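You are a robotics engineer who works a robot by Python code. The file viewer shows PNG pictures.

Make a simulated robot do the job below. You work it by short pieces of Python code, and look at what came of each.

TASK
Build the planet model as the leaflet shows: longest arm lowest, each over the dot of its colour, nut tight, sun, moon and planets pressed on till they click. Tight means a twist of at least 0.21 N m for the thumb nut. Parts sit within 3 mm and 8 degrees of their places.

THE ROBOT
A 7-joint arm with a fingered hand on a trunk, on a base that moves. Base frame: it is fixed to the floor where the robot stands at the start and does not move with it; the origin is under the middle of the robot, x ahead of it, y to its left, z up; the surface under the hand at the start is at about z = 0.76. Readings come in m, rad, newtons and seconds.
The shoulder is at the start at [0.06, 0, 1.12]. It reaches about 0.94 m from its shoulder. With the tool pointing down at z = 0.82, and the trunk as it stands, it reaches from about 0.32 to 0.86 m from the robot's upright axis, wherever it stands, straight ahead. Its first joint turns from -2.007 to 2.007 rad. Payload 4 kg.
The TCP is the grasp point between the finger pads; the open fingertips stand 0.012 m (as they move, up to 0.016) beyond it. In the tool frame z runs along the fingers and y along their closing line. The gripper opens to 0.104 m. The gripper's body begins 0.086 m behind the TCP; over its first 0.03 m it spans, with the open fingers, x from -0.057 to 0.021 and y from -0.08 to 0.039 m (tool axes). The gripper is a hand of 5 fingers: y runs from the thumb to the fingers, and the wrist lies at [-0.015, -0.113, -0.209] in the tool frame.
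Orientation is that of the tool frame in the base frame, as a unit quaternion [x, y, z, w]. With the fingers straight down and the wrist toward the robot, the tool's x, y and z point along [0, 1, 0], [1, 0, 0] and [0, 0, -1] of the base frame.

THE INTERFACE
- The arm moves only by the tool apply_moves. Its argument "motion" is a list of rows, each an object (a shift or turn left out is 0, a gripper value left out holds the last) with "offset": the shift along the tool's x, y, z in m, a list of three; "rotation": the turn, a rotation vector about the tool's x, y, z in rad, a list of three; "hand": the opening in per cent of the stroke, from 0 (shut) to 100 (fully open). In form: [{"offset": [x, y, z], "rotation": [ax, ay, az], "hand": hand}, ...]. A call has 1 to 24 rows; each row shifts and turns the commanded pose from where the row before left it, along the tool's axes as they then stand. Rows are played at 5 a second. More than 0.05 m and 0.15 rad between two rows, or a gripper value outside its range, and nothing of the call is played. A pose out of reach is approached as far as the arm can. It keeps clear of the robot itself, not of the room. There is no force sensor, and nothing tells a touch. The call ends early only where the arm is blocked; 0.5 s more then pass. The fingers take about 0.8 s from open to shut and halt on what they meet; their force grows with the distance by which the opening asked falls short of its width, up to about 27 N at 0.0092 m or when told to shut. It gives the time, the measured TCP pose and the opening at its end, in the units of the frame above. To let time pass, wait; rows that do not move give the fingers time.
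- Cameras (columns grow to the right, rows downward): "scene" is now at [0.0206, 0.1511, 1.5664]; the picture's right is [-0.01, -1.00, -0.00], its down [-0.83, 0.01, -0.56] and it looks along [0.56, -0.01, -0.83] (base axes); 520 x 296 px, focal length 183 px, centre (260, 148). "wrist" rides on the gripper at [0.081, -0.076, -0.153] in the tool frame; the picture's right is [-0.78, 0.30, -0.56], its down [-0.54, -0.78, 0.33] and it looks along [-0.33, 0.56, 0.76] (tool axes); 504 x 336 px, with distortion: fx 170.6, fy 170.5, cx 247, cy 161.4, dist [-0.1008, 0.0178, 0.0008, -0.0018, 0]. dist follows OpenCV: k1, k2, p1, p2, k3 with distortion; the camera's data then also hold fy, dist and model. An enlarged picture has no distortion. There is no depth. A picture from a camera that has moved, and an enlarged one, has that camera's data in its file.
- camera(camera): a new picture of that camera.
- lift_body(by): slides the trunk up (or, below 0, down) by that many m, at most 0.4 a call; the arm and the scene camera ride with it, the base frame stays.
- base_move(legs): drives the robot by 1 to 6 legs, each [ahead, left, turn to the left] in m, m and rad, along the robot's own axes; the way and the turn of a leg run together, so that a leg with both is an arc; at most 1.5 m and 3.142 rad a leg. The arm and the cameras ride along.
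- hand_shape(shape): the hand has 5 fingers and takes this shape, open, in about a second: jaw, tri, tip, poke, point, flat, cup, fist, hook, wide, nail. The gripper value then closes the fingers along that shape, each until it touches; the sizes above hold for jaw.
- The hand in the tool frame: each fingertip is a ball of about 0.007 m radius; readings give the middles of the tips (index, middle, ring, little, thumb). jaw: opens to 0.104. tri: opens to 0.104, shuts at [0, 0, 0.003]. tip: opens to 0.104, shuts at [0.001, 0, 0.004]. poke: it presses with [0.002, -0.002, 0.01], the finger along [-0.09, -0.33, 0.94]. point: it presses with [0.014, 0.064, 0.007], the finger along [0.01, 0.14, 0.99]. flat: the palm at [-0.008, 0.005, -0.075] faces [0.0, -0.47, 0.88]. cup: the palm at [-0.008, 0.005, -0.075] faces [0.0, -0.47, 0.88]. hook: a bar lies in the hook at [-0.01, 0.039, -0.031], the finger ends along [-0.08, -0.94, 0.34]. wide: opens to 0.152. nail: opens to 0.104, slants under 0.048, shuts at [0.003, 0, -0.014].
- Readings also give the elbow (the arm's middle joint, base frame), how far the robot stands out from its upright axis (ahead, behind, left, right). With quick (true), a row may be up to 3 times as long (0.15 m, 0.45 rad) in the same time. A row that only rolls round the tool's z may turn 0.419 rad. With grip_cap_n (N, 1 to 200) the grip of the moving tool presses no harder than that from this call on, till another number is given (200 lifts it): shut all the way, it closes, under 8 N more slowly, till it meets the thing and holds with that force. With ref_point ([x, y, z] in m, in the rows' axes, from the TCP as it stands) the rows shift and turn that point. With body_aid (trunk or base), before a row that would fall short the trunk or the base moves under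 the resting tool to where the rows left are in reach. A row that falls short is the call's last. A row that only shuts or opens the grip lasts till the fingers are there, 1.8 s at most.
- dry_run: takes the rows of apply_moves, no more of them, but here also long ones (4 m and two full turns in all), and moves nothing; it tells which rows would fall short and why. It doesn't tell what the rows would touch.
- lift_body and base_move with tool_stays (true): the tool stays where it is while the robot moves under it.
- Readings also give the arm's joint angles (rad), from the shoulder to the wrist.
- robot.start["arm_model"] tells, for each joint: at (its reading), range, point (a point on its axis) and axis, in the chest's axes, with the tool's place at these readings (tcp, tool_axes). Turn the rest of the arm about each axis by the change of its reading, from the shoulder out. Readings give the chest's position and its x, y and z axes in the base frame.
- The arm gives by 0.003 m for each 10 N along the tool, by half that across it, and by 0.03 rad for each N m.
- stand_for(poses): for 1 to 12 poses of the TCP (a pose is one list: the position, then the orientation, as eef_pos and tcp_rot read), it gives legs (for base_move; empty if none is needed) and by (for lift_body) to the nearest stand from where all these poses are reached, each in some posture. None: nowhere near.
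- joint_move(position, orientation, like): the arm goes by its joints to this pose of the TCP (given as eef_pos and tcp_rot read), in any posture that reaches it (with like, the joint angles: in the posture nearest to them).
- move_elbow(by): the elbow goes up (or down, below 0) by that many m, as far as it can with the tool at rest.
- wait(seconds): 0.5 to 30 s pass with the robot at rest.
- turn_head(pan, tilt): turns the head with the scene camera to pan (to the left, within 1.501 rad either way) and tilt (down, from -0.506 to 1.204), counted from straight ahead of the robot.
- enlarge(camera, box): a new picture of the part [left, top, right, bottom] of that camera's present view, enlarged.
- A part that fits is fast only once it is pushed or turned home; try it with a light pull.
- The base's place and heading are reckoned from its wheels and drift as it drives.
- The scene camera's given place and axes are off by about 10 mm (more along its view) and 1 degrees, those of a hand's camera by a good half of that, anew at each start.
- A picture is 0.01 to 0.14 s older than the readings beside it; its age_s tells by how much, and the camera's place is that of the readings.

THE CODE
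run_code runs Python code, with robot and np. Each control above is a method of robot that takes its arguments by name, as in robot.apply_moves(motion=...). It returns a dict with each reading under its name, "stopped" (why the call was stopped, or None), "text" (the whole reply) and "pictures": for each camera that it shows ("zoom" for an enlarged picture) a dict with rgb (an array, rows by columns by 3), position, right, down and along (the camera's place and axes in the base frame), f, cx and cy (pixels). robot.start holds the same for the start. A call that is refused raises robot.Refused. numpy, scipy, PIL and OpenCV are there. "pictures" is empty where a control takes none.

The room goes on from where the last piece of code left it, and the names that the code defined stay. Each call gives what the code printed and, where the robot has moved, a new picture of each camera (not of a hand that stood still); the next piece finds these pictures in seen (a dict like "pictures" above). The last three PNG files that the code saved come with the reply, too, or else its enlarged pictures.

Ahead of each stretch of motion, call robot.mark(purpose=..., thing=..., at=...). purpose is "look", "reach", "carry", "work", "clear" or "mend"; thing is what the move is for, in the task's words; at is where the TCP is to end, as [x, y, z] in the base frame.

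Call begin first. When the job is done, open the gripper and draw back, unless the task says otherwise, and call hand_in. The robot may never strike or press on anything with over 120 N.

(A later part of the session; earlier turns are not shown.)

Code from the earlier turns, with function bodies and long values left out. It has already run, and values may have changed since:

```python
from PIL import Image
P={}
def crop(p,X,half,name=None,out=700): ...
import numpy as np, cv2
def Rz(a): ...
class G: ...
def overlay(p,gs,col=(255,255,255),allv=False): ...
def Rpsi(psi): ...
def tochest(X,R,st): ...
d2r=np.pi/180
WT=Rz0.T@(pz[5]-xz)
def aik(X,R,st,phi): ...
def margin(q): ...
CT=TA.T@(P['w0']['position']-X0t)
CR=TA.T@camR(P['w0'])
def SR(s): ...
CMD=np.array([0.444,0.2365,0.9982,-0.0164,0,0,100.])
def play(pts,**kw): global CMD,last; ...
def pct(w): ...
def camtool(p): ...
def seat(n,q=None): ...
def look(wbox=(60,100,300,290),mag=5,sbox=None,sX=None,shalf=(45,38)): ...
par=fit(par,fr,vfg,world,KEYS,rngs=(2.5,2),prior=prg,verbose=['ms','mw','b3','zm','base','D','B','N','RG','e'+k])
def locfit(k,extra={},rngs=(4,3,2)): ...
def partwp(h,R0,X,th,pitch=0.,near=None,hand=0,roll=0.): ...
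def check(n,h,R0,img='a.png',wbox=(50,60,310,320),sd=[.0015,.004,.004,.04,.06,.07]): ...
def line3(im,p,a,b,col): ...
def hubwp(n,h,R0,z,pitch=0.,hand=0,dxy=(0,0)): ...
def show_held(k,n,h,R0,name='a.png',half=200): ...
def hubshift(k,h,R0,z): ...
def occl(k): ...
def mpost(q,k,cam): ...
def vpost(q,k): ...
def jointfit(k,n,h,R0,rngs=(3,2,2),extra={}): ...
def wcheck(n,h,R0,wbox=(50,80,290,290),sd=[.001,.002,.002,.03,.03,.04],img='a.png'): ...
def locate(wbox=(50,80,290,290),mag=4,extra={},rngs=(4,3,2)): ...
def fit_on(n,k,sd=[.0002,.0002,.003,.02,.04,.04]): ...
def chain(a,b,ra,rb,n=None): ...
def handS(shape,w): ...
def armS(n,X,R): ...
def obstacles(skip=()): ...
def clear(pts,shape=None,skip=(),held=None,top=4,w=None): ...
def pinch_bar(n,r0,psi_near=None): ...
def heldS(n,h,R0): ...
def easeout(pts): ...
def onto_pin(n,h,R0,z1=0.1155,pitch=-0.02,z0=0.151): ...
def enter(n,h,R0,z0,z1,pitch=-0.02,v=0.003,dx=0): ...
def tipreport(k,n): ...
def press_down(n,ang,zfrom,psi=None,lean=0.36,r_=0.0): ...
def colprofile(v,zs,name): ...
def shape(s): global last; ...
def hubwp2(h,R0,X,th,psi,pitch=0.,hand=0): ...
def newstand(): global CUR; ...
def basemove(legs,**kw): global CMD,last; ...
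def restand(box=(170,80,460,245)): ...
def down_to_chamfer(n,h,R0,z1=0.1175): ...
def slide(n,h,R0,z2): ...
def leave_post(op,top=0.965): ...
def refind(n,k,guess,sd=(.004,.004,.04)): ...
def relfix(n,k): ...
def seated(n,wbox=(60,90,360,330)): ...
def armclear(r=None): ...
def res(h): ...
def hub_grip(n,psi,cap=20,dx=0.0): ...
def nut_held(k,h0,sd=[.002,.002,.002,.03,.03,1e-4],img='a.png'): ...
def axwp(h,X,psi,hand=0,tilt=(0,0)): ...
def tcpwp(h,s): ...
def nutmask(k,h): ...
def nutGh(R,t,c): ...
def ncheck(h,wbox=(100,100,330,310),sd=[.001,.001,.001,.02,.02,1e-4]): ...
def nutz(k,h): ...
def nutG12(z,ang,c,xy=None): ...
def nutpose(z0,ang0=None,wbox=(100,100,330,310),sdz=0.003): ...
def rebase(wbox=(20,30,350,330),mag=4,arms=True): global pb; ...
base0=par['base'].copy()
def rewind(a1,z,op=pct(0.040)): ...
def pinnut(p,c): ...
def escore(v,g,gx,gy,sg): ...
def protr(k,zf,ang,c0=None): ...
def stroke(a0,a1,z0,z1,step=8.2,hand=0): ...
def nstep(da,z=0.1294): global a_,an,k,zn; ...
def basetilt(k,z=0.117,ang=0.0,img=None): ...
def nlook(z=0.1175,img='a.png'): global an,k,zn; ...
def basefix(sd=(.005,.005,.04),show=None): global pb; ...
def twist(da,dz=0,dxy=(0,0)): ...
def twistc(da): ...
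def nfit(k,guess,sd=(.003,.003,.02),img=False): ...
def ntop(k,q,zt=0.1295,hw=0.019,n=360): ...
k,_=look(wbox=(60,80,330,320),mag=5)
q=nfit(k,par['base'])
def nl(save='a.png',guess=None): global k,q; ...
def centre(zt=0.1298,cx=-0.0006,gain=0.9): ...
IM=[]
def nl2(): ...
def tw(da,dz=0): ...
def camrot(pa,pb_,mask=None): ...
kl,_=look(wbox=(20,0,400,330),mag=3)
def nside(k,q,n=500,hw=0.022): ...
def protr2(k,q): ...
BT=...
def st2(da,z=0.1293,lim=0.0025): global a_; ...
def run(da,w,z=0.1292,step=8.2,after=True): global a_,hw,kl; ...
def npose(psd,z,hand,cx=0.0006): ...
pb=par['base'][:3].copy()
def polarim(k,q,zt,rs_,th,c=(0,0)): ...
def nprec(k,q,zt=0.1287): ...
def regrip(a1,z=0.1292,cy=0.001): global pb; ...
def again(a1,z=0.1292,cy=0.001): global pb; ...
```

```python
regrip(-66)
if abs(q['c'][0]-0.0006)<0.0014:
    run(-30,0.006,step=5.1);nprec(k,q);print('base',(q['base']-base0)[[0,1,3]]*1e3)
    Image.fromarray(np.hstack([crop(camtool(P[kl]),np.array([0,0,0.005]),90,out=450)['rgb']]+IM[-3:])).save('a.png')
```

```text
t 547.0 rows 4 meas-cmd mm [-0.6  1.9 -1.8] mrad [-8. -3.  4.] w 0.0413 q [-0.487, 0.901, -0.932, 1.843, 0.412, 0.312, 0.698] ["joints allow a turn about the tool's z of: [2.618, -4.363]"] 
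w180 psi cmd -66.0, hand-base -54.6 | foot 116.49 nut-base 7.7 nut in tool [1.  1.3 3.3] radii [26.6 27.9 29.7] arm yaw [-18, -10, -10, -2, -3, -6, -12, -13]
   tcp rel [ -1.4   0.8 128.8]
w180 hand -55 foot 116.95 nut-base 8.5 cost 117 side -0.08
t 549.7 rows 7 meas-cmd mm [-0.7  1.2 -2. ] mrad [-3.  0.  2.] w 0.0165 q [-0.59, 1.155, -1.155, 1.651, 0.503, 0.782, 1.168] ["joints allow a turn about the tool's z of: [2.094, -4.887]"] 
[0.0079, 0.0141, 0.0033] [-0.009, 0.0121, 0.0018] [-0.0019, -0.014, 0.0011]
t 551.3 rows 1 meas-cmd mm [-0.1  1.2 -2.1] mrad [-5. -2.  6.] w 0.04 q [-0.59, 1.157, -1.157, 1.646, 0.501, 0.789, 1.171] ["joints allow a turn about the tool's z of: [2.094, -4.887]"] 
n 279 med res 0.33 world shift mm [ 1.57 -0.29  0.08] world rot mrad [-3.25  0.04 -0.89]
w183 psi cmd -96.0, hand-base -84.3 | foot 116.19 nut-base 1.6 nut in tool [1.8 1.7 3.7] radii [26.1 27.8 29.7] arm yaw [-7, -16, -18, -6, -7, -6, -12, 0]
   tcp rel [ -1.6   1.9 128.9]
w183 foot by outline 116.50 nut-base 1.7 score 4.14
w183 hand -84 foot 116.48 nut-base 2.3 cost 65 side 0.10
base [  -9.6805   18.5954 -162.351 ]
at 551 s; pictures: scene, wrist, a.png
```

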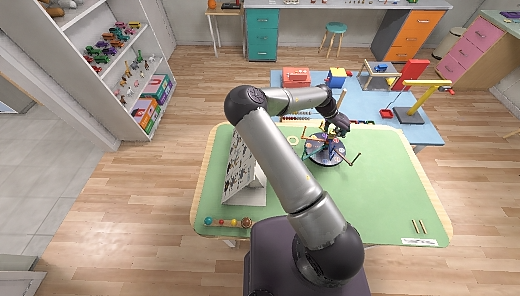

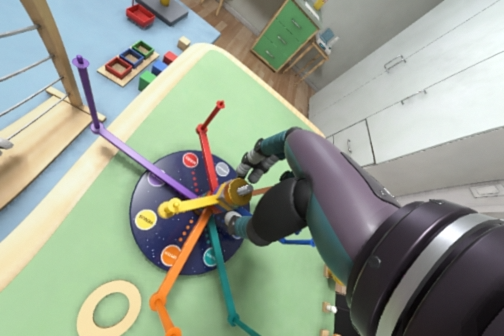

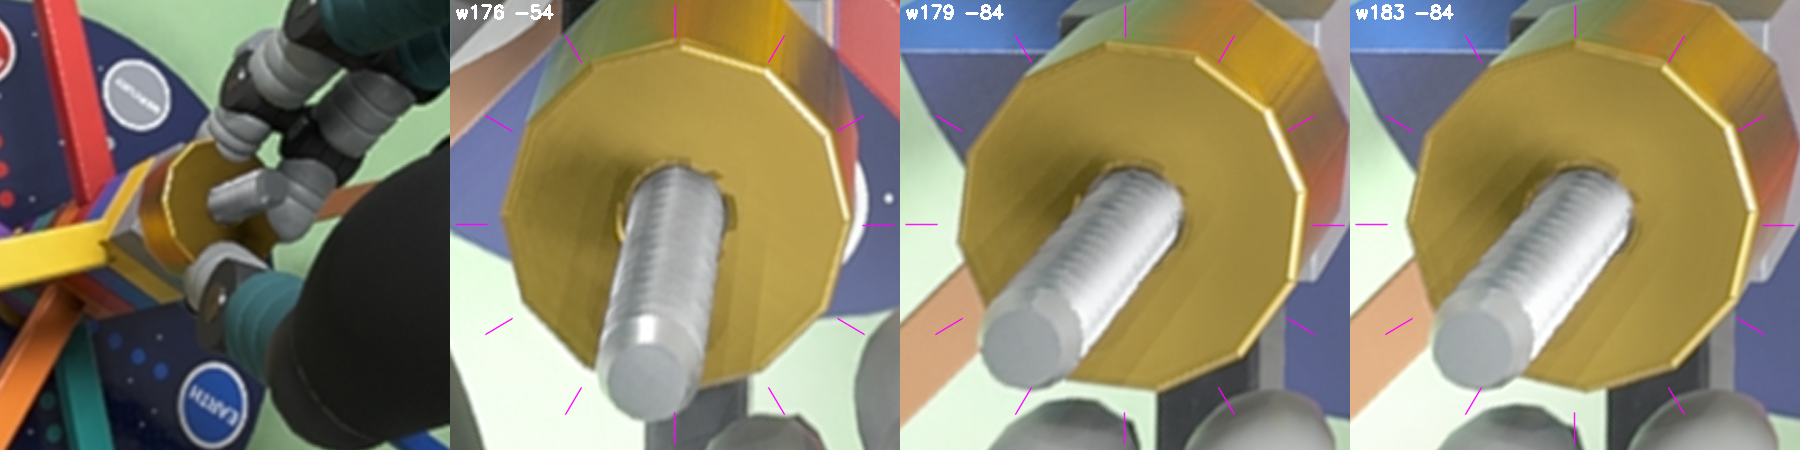

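```python
regrip(-86,z=0.1297)
if abs(q['c'][0]-0.0006)<0.0014:
    run(-17,0.006,z=0.1297,step=4.3);nprec(k,q);print('base',(q['base']-base0)[[0,1,3]]*1e3)
    Image.fromarray(np.hstack([crop(camtool(P[kl]),np.array([0,0,0.005]),90,out=450)['rgb']]+IM[-3:])).save('a.png')
```

```text
t 552.3 rows 2 meas-cmd mm [-0.8  3.3 -1.7] mrad [-4. -6.  6.] w 0.0404 q [-0.588, 1.091, -1.112, 1.712, 0.483, 0.635, 1.016] ["joints allow a turn about the tool's z of: [2.269, -4.712]"] 
w184 psi cmd -86.0, hand-base -74.1 | foot 116.13 nut-base 29.7 nut in tool [-0.3  2.   4.8] radii [26.4 24.7 29.9] arm yaw [-11, -11, -10, -6, -7, -6, -13, -3]
   tcp rel [  0.2   2.1 129.9]
w184 hand -74 foot 116.60 nut-base 1.9 cost 89 side -0.01
t 554.6 rows 5 meas-cmd mm [-1.  -0.3 -2.8] mrad [-6. -5.  9.] w 0.0109 q [-0.572, 1.197, -1.178, 1.581, 0.499, 0.904, 1.279] ["joints allow a turn about the tool's z of: [1.92, -4.887]"] 
[0.0098, 0.0126, 0.0036] [-0.0087, 0.014, 0.0037] [-0.0056, -0.0167, 0.0025]
t 555.8 rows 1 meas-cmd mm [ 0.2  0.5 -1.2] mrad [-6.  1.  6.] w 0.041 q [-0.569, 1.192, -1.176, 1.581, 0.501, 0.904, 1.276] ["joints allow a turn about the tool's z of: [1.92, -4.887]"] 
n 294 med res 0.32 world shift mm [ 0.48 -0.37  0.94] world rot mrad [ 5.23 -4.1   0.3 ]
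w187 psi cmd -103.0, hand-base -91.2 | foot 116.49 nut-base 1.6 nut in tool [-0.9  0.3  4.4] radii [27.5 29.5 27.9] arm yaw [-13, -15, -17, -6, -5, -8, -19, -12]
   tcp rel [  1.    0.1 129.9]
w187 foot by outline 116.70 nut-base 0.7 score 4.13
w187 hand -91 foot 116.57 nut-base 2.6 cost 56 side 0.22
base [ -11.8736   18.7414 -162.6439]
at 556 s; pictures: scene, wrist, a.png
```

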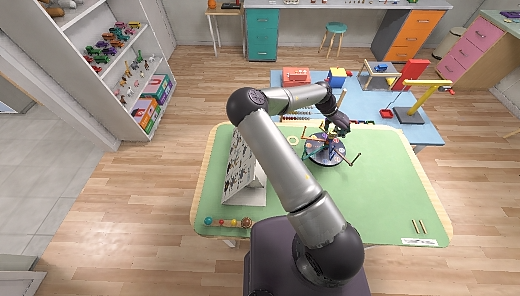

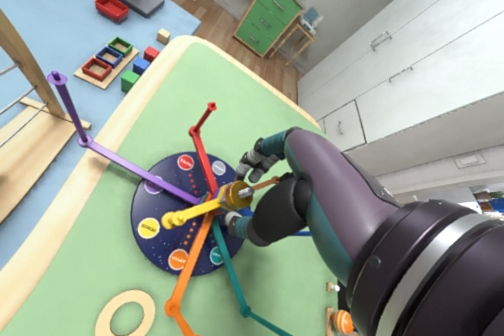

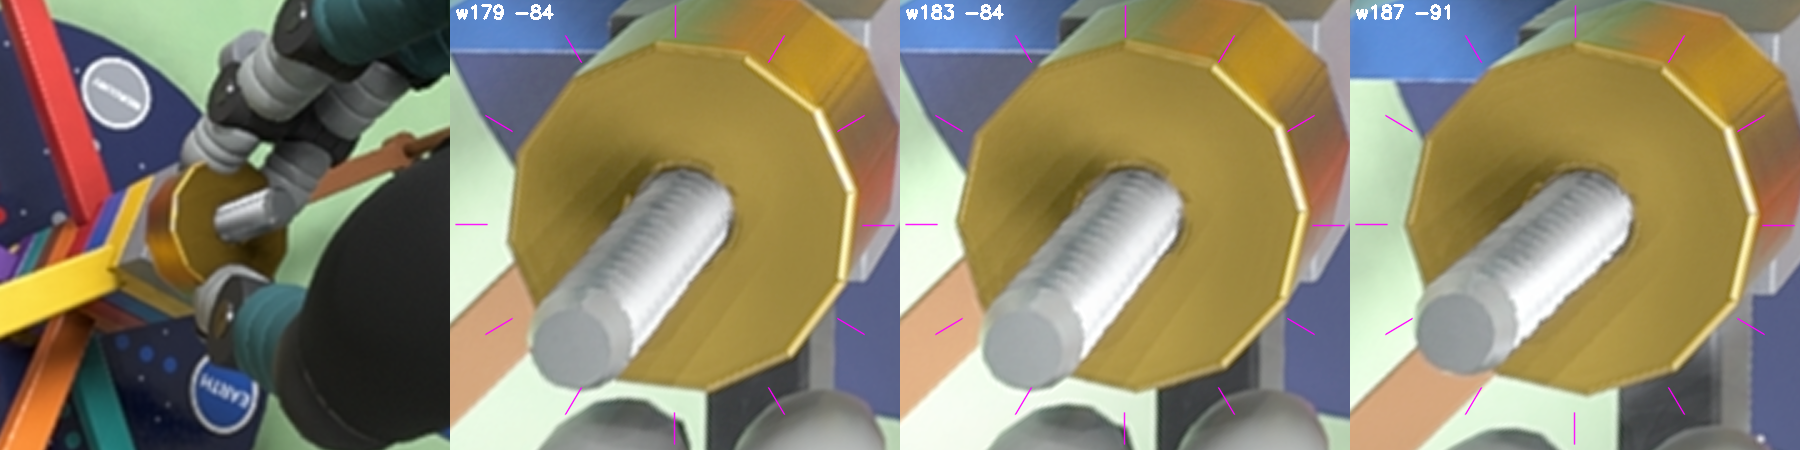

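```python
d=SR(CMD)@[q['c'][0]-0.0005,q['c'][1]-0.001,0];s=CMD.copy();s[:2]+=d[:2];s[2]-=0.0003;g=s.copy();g[6]=pct(0.006);hw=g[6]
ref=q['hyaw']-np.degrees(CMD[3]);play(np.vstack([CMD,s,g]));a_=np.degrees(CMD[3])
for i in range(5):
    S=stroke(a_,a_-8,0.1297,0.1297,step=4.1,hand=hw);S=S+(CMD-S[0]);a_-=8
    r=play(S);t=r['fingertips'];print(t[0],t[1],t[4]);nl2();lag=(q['hyaw']-a_-ref)*17.45;print('   LAG mrad %.1f'%lag)
    if lag>9.5 or abs(q['c'][0])>0.0042: break
kl,_=look(wbox=(20,0,400,330),mag=2)
o=CMD.copy();o[6]=pct(0.040);play(np.vstack([CMD,o]))
ku,_=look(wbox=(20,0,400,330),mag=2);camrot(P[kl],P[ku])
nl2();nprec(k,q);print('base',(q['base']-base0)[[0,1,3]]*1e3)
Image.fromarray(np.hstack([cv2.resize(a,(300,300)) for a in IM[-(i+2):]])).save('a.png')
```

```text
t 557.4 rows 2 meas-cmd mm [ 1.2  1.2 -1.9] mrad [-4.  1.  6.] w 0.0195 q [-0.574, 1.192, -1.175, 1.588, 0.503, 0.897, 1.276] ["joints allow a turn about the tool's z of: [1.92, -4.887]"] 
t 558.5 rows 2 meas-cmd mm [-1.3  1.1 -2.9] mrad [-7. -3.  7.] w 0.0147 q [-0.559, 1.23, -1.197, 1.527, 0.508, 1.021, 1.398] ["joints allow a turn about the tool's z of: [1.92, -5.061]"] 
[0.0092, 0.0137, 0.004] [-0.0109, 0.012, 0.0027] [-0.0043, -0.0136, 0.0012]
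w188 psi cmd -111.0, hand-base -99.2 | foot 116.12 nut-base 1.8 nut in tool [1.8 1.1 4.3] radii [14.6 16.8 15.9] arm yaw [-10, -15, -7, -11, -9, -12, -25, -25]
   tcp rel [ -1.3   1.7 129.5]
   LAG mrad 0.4
t 559.5 rows 2 meas-cmd mm [-1.7  1.6 -1.9] mrad [-6. -6. 10.] w 0.0119 q [-0.531, 1.267, -1.222, 1.459, 0.531, 1.147, 1.497] ["joints allow a turn about the tool's z of: [1.745, -5.236]"] 
[0.0095, 0.0125, 0.004] [-0.0101, 0.0115, 0.0032] [-0.0059, -0.0148, 0.0012]
w189 psi cmd -119.0, hand-base -107.1 | foot 116.21 nut-base 1.8 nut in tool [ 2.2 -0.1  4.3] radii [14.5 16.9 16.8] arm yaw [-16, -16, -10, -9, -8, -17, -9, -28]
   tcp rel [ -1.9   1.1 129.6]
   LAG mrad 2.1
t 560.6 rows 2 meas-cmd mm [-4.3  2.4 -4. ] mrad [-5. -1.  9.] w 0.0119 q [-0.494, 1.29, -1.227, 1.396, 0.545, 1.26, 1.607] ["joints allow a turn about the tool's z of: [1.571, -5.411]"] 
[0.0102, 0.0133, 0.0041] [-0.0096, 0.0074, 0.002] [-0.0026, -0.0122, 0.0017]
w190 psi cmd -127.0, hand-base -114.8 | foot 116.25 nut-base 28.5 nut in tool [9.2 0.5 3.8] radii [12.9 20.  17.3] arm yaw [-16, -14, -10, -12, -12, -14, -28, -27]
   tcp rel [ -6.9   6.  129.1]
   LAG mrad 6.4
t 562.2 rows 1 meas-cmd mm [-0.1 -0.3 -2.9] mrad [-6.  1.  4.] w 0.0412 q [-0.492, 1.29, -1.227, 1.393, 0.546, 1.258, 1.609] ["joints allow a turn about the tool's z of: [1.571, -5.411]"] 
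n 260 med res 0.67 world shift mm [ 1.23 -1.72 -0.56] world rot mrad [-0.61 -1.23  0.1 ]
w193 psi cmd -127.0, hand-base -114.8 | foot 116.57 nut-base 27.8 nut in tool [ 7.1 -0.2  2.8] radii [27.  32.9 28.5] arm yaw [-16, -14, -17, -10, -10, -17, -23, -22]
   tcp rel [ -5.7   4.2 128.4]
w193 hand -115 foot 116.73 nut-base 29.0 cost 42 side -0.04
base [  -6.2753   15.8817 -172.3329]
at 562 s; pictures: scene, wrist, a.png
```

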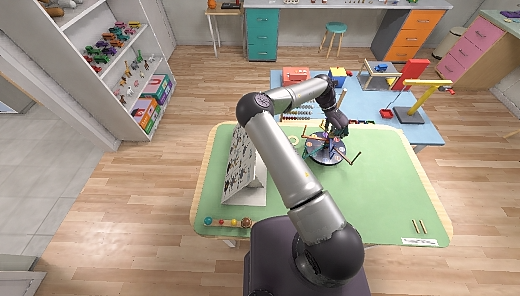

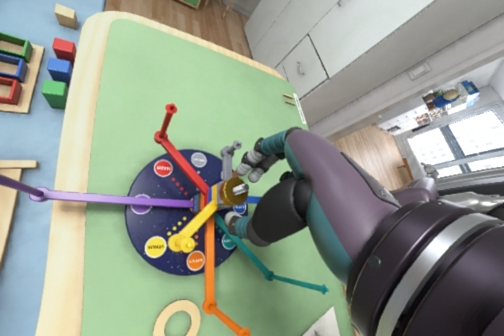

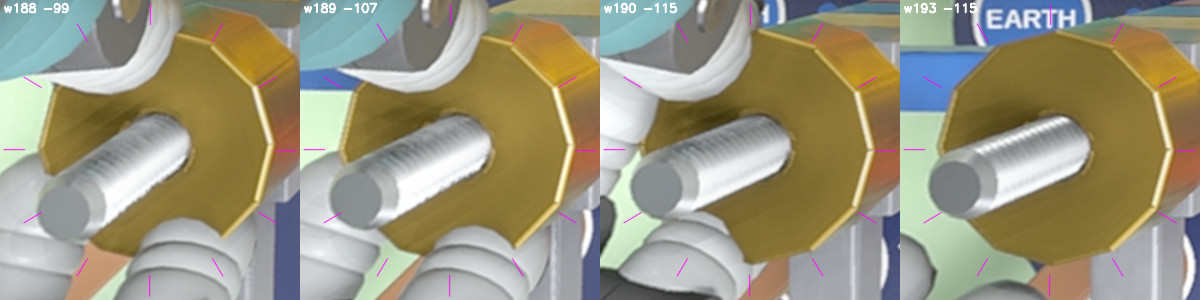

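```python
ims=[]
for kk in('w137','w177','w181','w185','w188','w189'):
    v=camtool(P[kk]);qq=crop(v,np.array([0,0,0.0]),v['f']*0.2,out=600);g=G(np.eye(3),np.zeros(3),qq['position'])
    for t in P[kk]['tips'][[0,1,4]]: g.sph(t,0.007,16,1)
    im=overlay(qq,[g]).copy();cv2.putText(im,kk,(5,25),0,0.8,(255,255,255),2)
    for x_ in range(0,600,50): im[:,x_]=im[:,x_]//2;im[x_]=im[x_]//2
    ims.append(im)
Image.fromarray(np.vstack([np.hstack(ims[:3]),np.hstack(ims[3:])])).save('a.png')
```

```text
at 562 s; pictures: a.png
```

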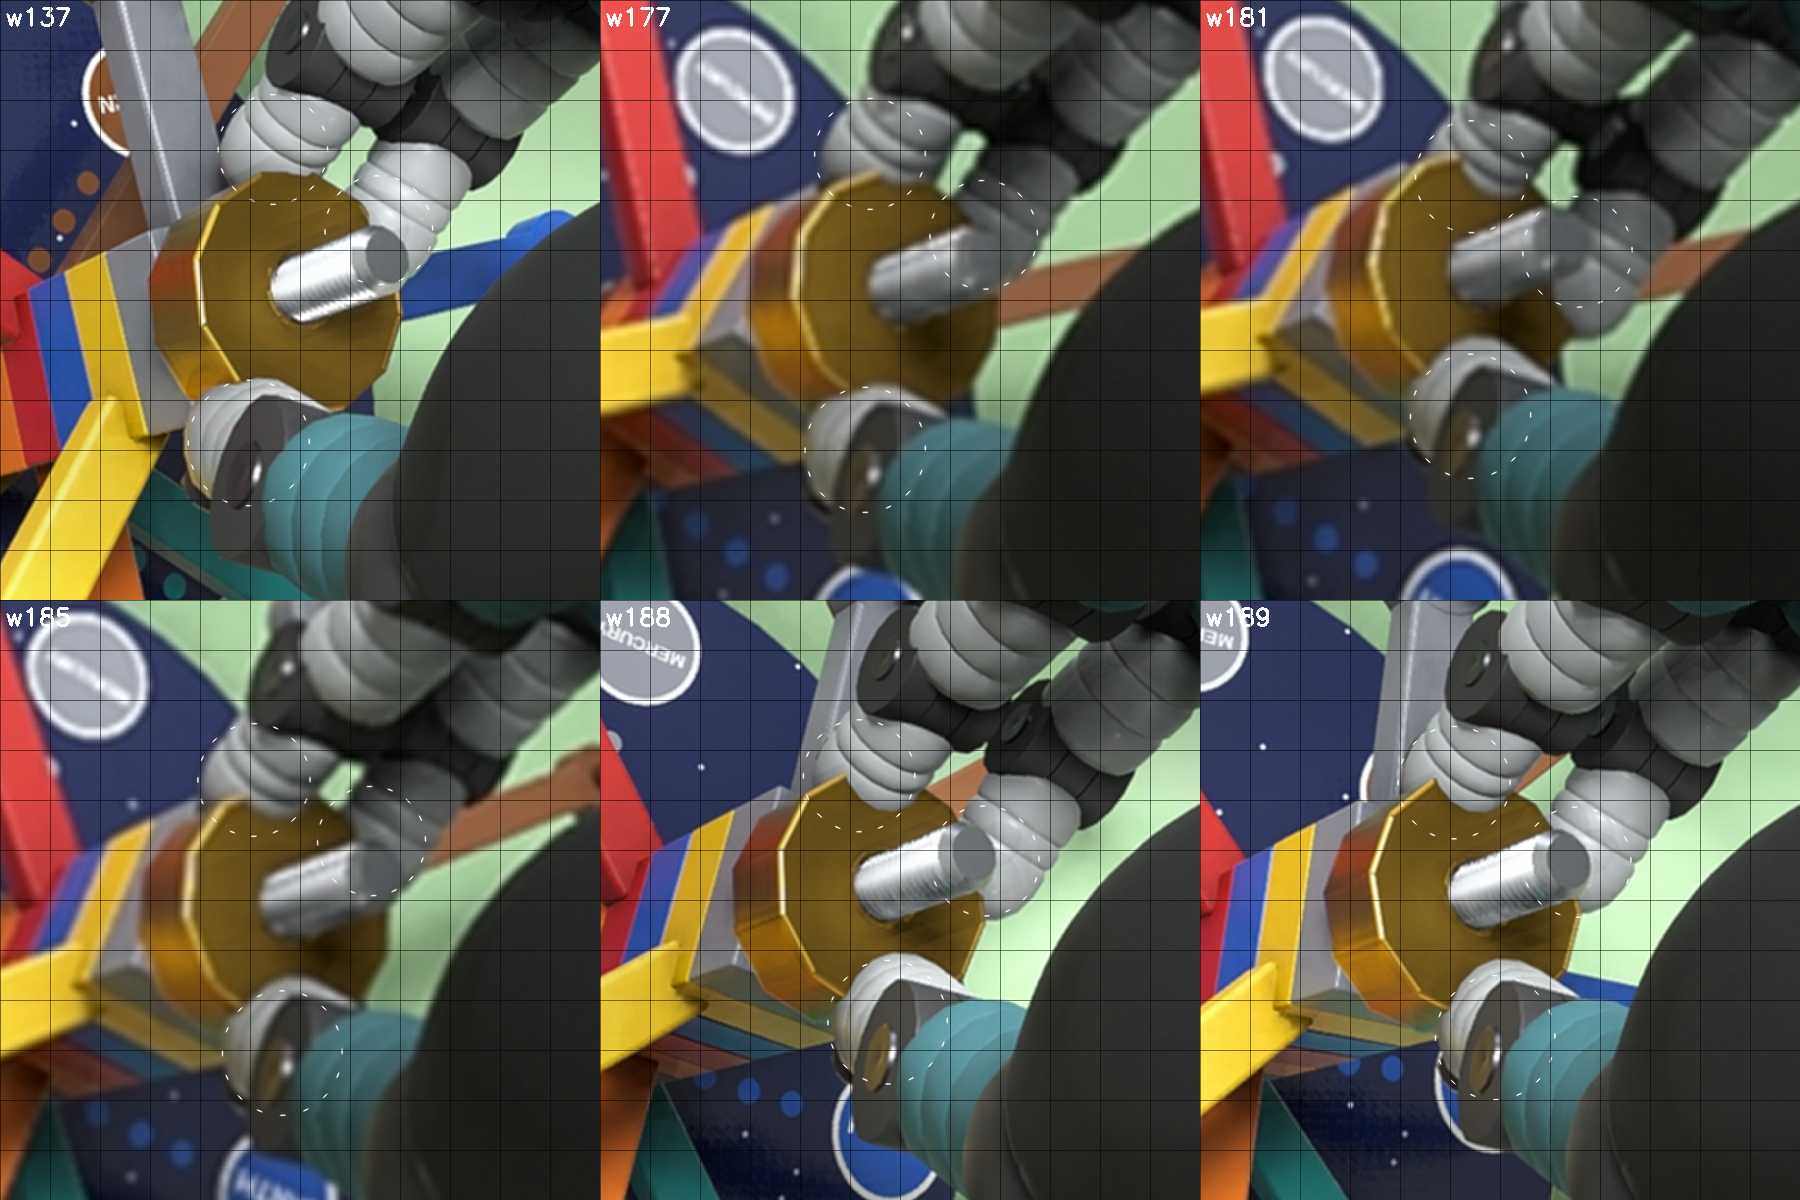

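```python
import inspect
from PIL import Image
a=robot.camera(camera='scene');b=robot.camera(camera='wrist')
print(a['text'])
Image.fromarray(a['pictures']['scene']['rgb']).resize((1560,888),Image.LANCZOS).save('a.png')
Image.fromarray(b['pictures']['wrist']['rgb']).resize((1512,1008),Image.LANCZOS).save('b.png')
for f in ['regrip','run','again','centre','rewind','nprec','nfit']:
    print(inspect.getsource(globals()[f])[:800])
```

```text
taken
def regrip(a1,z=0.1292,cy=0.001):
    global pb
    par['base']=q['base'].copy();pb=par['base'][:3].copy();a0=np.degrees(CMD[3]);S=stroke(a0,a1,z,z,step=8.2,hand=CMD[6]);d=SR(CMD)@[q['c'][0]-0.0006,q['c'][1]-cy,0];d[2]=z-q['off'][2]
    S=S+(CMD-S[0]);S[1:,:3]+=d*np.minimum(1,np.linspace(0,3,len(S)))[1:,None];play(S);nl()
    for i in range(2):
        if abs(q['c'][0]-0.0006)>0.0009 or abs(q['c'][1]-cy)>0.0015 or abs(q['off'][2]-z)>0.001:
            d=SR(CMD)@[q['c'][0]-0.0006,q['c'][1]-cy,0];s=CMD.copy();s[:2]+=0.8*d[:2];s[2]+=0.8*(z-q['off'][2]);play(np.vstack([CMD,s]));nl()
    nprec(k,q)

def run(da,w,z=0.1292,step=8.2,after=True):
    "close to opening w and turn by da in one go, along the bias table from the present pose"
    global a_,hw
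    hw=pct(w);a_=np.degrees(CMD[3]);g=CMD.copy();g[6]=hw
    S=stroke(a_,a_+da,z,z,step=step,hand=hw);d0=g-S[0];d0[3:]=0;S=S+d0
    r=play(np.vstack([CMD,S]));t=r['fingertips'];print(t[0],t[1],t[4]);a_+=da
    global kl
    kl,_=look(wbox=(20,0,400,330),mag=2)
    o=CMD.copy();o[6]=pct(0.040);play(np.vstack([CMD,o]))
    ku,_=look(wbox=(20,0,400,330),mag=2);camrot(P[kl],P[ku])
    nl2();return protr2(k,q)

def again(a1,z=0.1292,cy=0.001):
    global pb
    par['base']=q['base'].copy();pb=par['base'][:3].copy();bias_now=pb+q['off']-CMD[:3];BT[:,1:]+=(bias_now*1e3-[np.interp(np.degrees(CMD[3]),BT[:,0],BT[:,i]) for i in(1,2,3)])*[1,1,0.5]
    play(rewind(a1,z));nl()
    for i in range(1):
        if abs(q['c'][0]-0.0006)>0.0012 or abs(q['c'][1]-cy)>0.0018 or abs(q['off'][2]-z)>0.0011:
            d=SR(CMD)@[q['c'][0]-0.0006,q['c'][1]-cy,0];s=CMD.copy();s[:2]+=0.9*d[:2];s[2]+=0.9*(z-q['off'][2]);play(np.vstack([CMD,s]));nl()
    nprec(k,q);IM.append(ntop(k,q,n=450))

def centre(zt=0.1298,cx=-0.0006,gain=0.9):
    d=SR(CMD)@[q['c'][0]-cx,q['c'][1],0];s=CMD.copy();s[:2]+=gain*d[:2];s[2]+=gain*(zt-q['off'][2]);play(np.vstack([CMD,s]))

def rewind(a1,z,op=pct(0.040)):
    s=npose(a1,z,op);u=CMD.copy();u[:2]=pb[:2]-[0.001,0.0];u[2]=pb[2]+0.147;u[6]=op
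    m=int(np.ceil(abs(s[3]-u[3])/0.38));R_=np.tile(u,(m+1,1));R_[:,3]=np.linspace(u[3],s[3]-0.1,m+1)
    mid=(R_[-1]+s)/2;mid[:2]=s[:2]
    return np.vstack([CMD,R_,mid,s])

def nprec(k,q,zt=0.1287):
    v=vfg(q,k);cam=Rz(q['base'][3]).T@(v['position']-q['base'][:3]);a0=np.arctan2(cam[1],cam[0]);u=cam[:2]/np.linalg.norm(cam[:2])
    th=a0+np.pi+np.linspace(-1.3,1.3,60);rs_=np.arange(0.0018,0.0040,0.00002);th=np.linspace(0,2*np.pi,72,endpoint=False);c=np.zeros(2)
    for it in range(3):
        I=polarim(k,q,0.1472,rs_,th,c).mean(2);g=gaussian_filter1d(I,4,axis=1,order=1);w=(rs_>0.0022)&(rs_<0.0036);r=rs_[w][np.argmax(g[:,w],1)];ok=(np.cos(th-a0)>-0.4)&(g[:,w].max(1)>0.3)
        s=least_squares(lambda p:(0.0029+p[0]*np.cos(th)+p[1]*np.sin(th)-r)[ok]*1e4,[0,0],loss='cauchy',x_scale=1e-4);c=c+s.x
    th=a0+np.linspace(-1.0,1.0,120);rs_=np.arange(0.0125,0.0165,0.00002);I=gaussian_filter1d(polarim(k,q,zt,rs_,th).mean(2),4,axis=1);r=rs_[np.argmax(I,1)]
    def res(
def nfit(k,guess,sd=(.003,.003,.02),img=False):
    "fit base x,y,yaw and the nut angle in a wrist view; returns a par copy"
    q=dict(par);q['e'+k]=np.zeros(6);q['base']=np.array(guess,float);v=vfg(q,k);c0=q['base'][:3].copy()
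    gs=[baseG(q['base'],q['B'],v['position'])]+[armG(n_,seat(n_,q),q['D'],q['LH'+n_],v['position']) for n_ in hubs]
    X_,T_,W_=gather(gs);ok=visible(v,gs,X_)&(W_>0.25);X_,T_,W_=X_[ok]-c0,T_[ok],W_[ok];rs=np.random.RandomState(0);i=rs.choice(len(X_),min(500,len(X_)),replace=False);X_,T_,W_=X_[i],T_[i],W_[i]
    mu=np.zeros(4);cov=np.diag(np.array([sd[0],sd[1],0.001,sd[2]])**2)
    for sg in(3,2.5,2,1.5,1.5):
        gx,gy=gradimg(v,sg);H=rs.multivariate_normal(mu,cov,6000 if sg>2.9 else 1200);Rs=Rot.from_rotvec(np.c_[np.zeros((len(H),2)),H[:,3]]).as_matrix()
at 562 s; pictures: a.png, b.png
```

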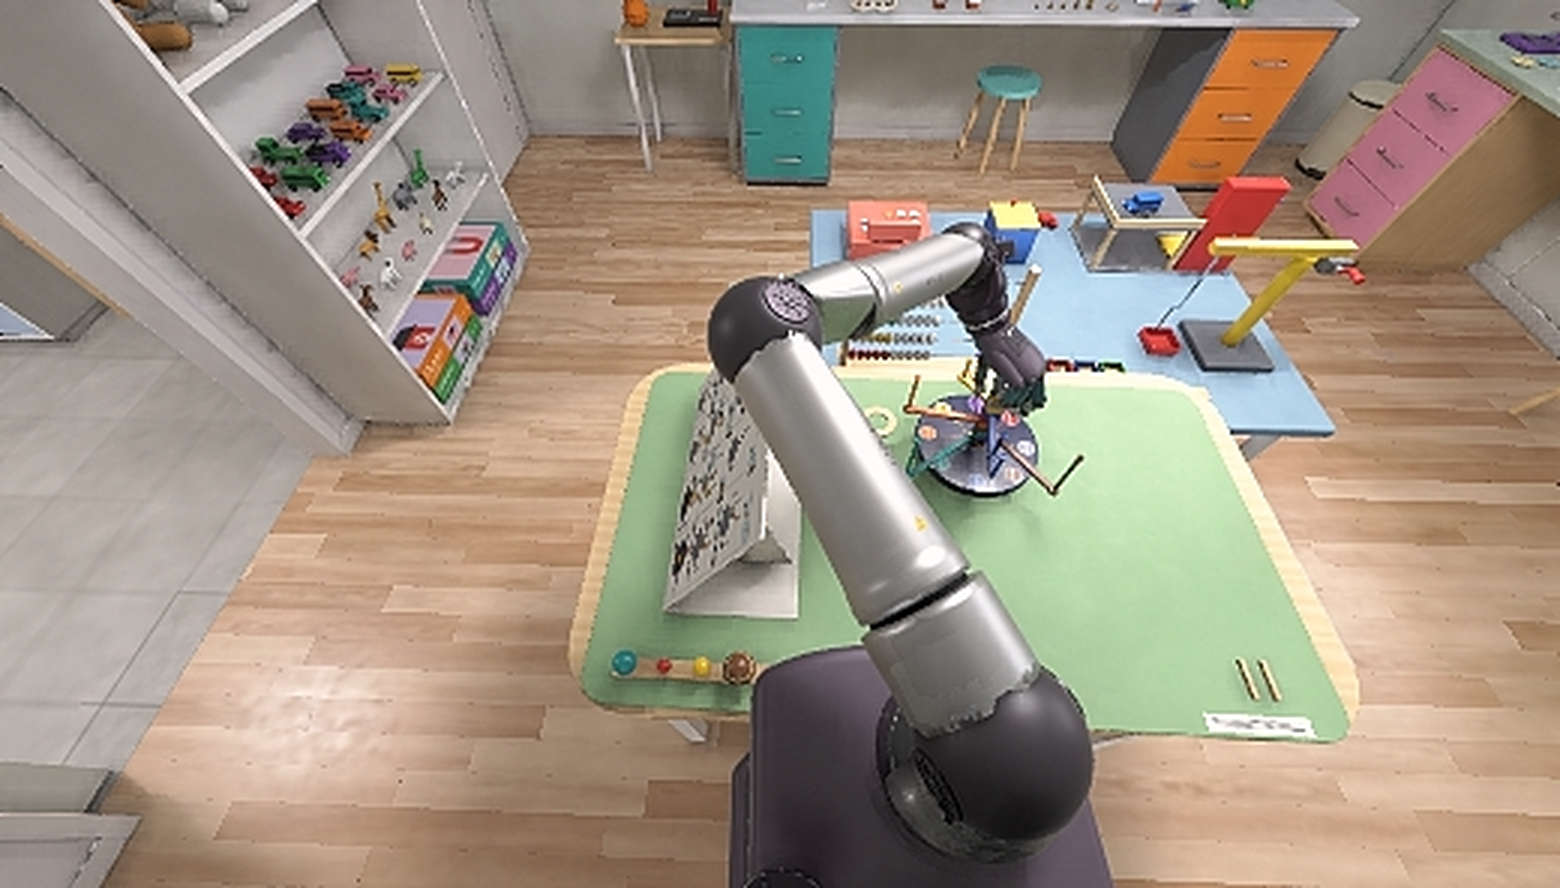

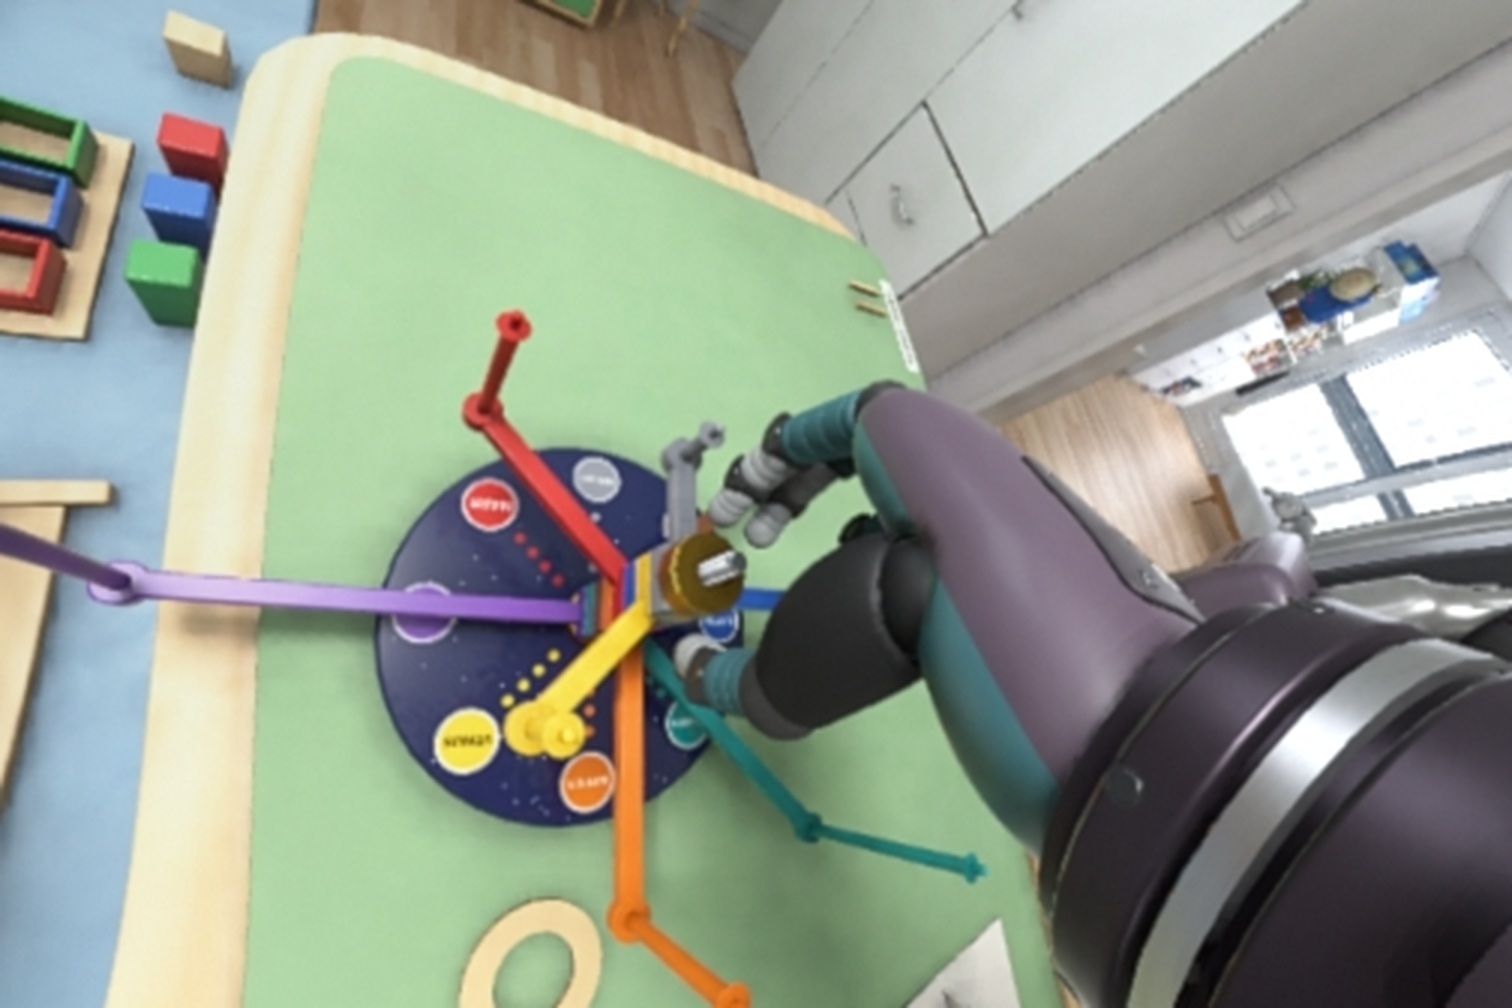

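```python
par['base']=q['base'].copy();pb=par['base'][:3].copy()
DEST={'moon':('blue',2),'Mercury':('grey',0),'Venus':('yellow',0),'Earth':('blue',0),'Mars':('red',0),'Jupiter':('orange',0),'Saturn':('brown',0),'Uranus':('teal',0),'Neptune':('purple',0)}
SEQ=['moon','Mercury','Venus','Earth','Mars','Jupiter','Saturn','Uranus','Neptune','sun']
def pinof(n,q=None):
    "top of the flange on which n is to sit"
    q=q or par
    if n=='sun': return q['base'][:3]+[0,0,0.1285]
    a,i=DEST[n];d=q.get('d'+a,np.zeros(6));s=seat(a,q)+d;LH=q['LH'+a]
    return s[:3]+Rz(s[3])@[LH[i],0,LH[i+1]]
for n in SEQ: print(n,np.round(pinof(n),4))
def hclear(X,psi,w,O,shape='tri'):
    R=Rpsi(psi);H=np.vstack(list(handS(shape,w).values()));Xw=H[:,:3]@R.T+X
    return (np.linalg.norm(Xw[:,None]-O[None,:,:3],axis=2)-H[:,3:]-O[None,:,3]).min()
PS=np.arange(-180,180,15);HC={}
O0=obstacles()
for i,n in enumerate(SEQ):
    r=par[n][3];done=SEQ[:i]
    O=np.vstack([v for k_,v in O0.items() if k_ not in done+[n]]+[np.r_[pinof(m)+[0,0,.008+par[m][3]],par[m][3]][None] for m in done])
    Xp=par[n][:3]+[0,0,.004];Xq=pinof(n)+[0,0,.012+r]
    O2=O[np.linalg.norm(O[:,:2]-Xq[:2],axis=1)>0.002]
    HC[n]=(np.array([hclear(Xp,p*d2r,2*r+0.022,O) for p in PS]),np.array([hclear(Xq,p*d2r,2*r+0.016,O2) for p in PS]))
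    print(n,'pick ',' '.join('%3d'%(c*1e3) for c in HC[n][0]));print(n,'place',' '.join('%3d'%(c*1e3) for c in HC[n][1]))
print(' '*10,' '.join('%3d'%p for p in PS))
```

```text
moon [0.5597 0.0676 0.9171]
Mercury [ 0.6664 -0.0113  0.9169]
Venus [0.7376 0.0762 0.9173]
Earth [0.593  0.0597 0.9171]
Mars [ 0.7339 -0.0502  0.9169]
Jupiter [0.7073 0.1621 0.9171]
Saturn [ 0.5542 -0.0372  0.9172]
Uranus [0.591  0.1809 0.9169]
Neptune [ 0.8597 -0.0031  0.9169]
sun [0.6784 0.0396 0.9128]
moon pick    4   9  17  12   4   0  -1   3   8   1   0   4   5  10  15   7   1   0   1   0   4   4   3   4
moon place   6   9  14  19  24  23  18  13   7   4   3   6   4   3   6  11  17  22  25  20  15  10   6   5
Mercury pick  -44 -47 -35 -13 -15 -31 -15 -10  -1   5  13  14  14  11   2  -4 -10 -12 -10 -12  -8  -1   4 -18
Mercury place  33  32  27  21  16  14  16  21  26  32  33  33  31  25  20  16  15  17  15  16  19  24  30  33
Venus pick  -15 -26 -22  -5 -11 -13 -11 -13  -9  -1   7   6   6  10  10   1  -7 -14 -16 -15 -39 -48 -28 -13
Venus place  31  30  31  30  31  34  40  46  45  47  49  42  35  30  28  30  35  41  48  50  50  48  41  35
Earth pick   17  13  -5 -20 -12 -15 -12 -14  -9  -1   4   3   2   6  10   2  -7 -16 -18 -11  -2   5  14  18
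Earth place  -6  -5   0   8  15  22  24  17  11   4  -1  -5  -3   2   9  16  22  23  16   9   2  -3  -6  -2
Mars pick  -27  -5  16   7   0  -6  -7  -2   5  13  16  17  16  17   9   1  -4  -5  -4 -25 -26  -7   6 -23
Mars place  33  38  38  39  39  42  48  42  35  30  29  31  37  44  52  59  57  50  44  38  34  32  34  32
Jupiter pick   54  57  39  20  17  32  35  39  47  57  64  69  72  65  55  46  40  38  39  38  42  50  50  53
Jupiter place  67  73  64  54  46  39  35  35  35  36  41  48  49  50  52  57  53  43  36  32  34  39  48  58
Saturn pick  -33 -17 -15 -32  -9  14  35  39  43  47  47  43  40  35  34  34  29  20  17  20   0 -19 -42 -43
Saturn place  61  60  56  49  45  45  49  55  62  71  70  65  63  60  53  49  48  48  48  53  53  54  57  58
Uranus pick   19  41  61  69  68  59  50  42  37  37  37  38  37  35  39  42  45  43  20  11  20  34  11   4
Uranus place  48  52  60  70  67  64  65  64  61  54  49  49  49  50  50  47  48  52  54  59  65  57  50  47
Neptune pick   -4 -28 -48 -36  -8   0 -21 -15  13  44  74 102 112 109 108 109 109 103  93  87  85  76  52  23
Neptune place  81  81  80  81  82  78  80  84  85  87  86  86  80  78  78  83  90  99 102  95  90  88  88  84
sun pick  113 109 108 102 111 131 154 177 174 181 182 178 179 179 184 182 181 183 176 151 129 115 112 111
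sun place  22  14  10   8   2   4   2   7  16  26  28  24  15   9  11   9   7   3   6  14  24  30  26  27
           -180 -165 -150 -135 -120 -105 -90 -75 -60 -45 -30 -15   0  15  30  45  60  75  90 105 120 135 150 165
at 562 s; pictures: none, as the robot has not moved
```

```python
def selfclear(X,R,st,E):
    Xc,Rc=tochest(X,R,st);Wr=Xc+Rc@WT
    S=np.vstack([chain(E,Wr,.058,.047),np.r_[Xc+Rc@(CT-0.012*CR[:,2]),.03][None],np.r_[Xc+Rc@[-.015,-.062,-.141],.036][None]])
    lo=np.array([-.2,-.17,-.175]);hi=np.array([.157,.17,-.10]);d=np.linalg.norm(np.maximum(0,np.maximum(lo-S[:,:3],S[:,:3]-hi)),axis=1)-S[:,3]
    return d.min()
def pq(X,psi,st):
    R=Rpsi(psi*d2r);o=[]
    for ph in range(-60,61,20):
        a=aik(X,R,st,ph*d2r)
        if a is None: return -1
        o.append(min(margin(a[0]),abs(a[0][5])+0.0,selfclear(X,R,st,a[1])*10,(a[0][3]-0.3)))
    return max(o)
PICKPSI={'moon':[30],'Mercury':[-15,0,15],'Venus':[15,30],'Earth':[30],'Mars':[-15,0,15],'Jupiter':[0,30,60,90],'Saturn':[-30,0,30],'Uranus':[-30,0,30],'Neptune':[0,30,60],'sun':[-90,-60,-30,0,30,60,90]}
PLPSI={'moon':[60,75],'Mercury':[-30,-15,0],'Venus':[-15,0,15,30],'Earth':[45,60,75],'Mars':[-15,0,15,30],'Jupiter':[-15,0,30],'Saturn':[-30,0,30],'Uranus':[-30,0,30],'Neptune':[-30,-15,0,15],'sun':[-45,-30,-15]}
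res=[]
for x in(-0.06,-0.03,0.0,0.02):
  for y in(-0.1,0.0,0.1,0.2,0.3):
    for hd in(-0.016,0.3):
      for zs in(1.04,1.1204):
        st=(x,y,hd,zs);sc=[]
        for n in SEQ:
            sc+=[max(pq(par[n][:3]+[0,0,.004],p,st) for p in PICKPSI[n]),max(pq(pinof(n)+[0,0,.012+par[n][3]],p,st) for p in PLPSI[n])]
        s2=np.delete(sc,17);res.append((min(s2),sc[17],st,np.round(sc,2)))
res.sort(key=lambda z:-z[0])
for r_ in res[:12]: print(np.round(r_[0],2),r_[1].__round__(2),r_[2],r_[3])
```

```text
0.39 -1 (-0.06, -0.1, -0.016, 1.04) [ 0.39  1.    1.    0.95  0.95  0.42  0.68  0.98  0.61  0.59  0.72  0.42  0.99  0.97  0.39  0.96  0.89 -1.    0.62  0.79]
0.36 -1 (-0.06, -0.1, 0.3, 1.04) [ 0.36  0.99  0.99  0.94  0.96  0.44  0.64  0.96  0.71  0.58  0.69  0.46  0.97  0.99  0.52  0.98  0.86 -1.    0.75  0.8 ]
0.34 -1 (-0.03, -0.1, -0.016, 1.1204) [ 0.34  0.97  0.89  1.    0.89  0.68  0.63  0.94  0.61  0.82  0.61  0.68  0.91  0.85  0.41  0.97  0.75 -1.    0.58  0.91]
0.33 -1 (-0.06, -0.1, 0.3, 1.1204) [ 0.33  0.93  0.93  0.97  0.91  0.5   0.59  0.97  0.65  0.64  0.64  0.53  0.9   0.95  0.45  0.94  0.72 -1.    0.79  0.86]
0.32 -1 (-0.06, -0.1, -0.016, 1.1204) [ 0.36  0.95  0.95  0.97  0.89  0.49  0.64  0.94  0.54  0.65  0.65  0.5   0.92  0.96  0.32  0.93  0.76 -1.    0.6   0.85]
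0.32 -1 (-0.03, -0.1, -0.016, 1.04) [ 0.32  0.95  0.97  0.97  0.94  0.63  0.62  0.99  0.67  0.77  0.63  0.62  0.98  0.91  0.48  0.97  0.82 -1.    0.58  0.94]
0.3 -1 (-0.03, -0.1, 0.3, 1.1204) [ 0.3   0.95  0.86  0.99  0.97  0.7   0.58  0.96  0.71  0.81  0.64  0.71  0.87  0.87  0.54  0.99  0.71 -1.    0.71  0.93]
0.29 -1 (-0.03, -0.1, 0.3, 1.04) [ 0.29  0.97  0.94  0.95  0.95  0.64  0.57  1.    0.77  0.76  0.61  0.65  0.99  0.92  0.6   0.98  0.79 -1.    0.67  0.95]
0.28 -0.02 (0.0, -0.1, 0.3, 1.1204) [ 0.28  0.98  0.79  1.    0.99  0.86  0.58  0.96  0.77  0.96  0.57  0.86  0.86  0.76  0.6   0.99  0.71 -0.02  0.65  0.96]
0.27 -1 (-0.06, 0.2, -0.016, 1.1204) [ 0.32  0.94  0.43  0.86  0.55  0.57  0.27  0.92  0.69  0.34  0.59  0.8   0.47  0.99  0.71  0.98  0.41 -1.    0.72  0.86]
0.27 -1 (-0.06, 0.1, 0.3, 1.1204) [ 0.27  0.94  0.55  0.93  0.75  0.61  0.29  0.98  0.87  0.51  0.47  0.79  0.67  0.97  0.87  1.    0.47 -1.    0.56  0.9 ]
0.26 0.25 (0.02, -0.1, 0.3, 1.1204) [0.26 0.94 0.75 1.   0.97 0.92 0.55 0.95 0.8  0.98 0.52 0.95 0.89 0.69 0.64 0.99 0.69 0.25 0.6  0.97]
at 562 s; pictures: none, as the robot has not moved
```

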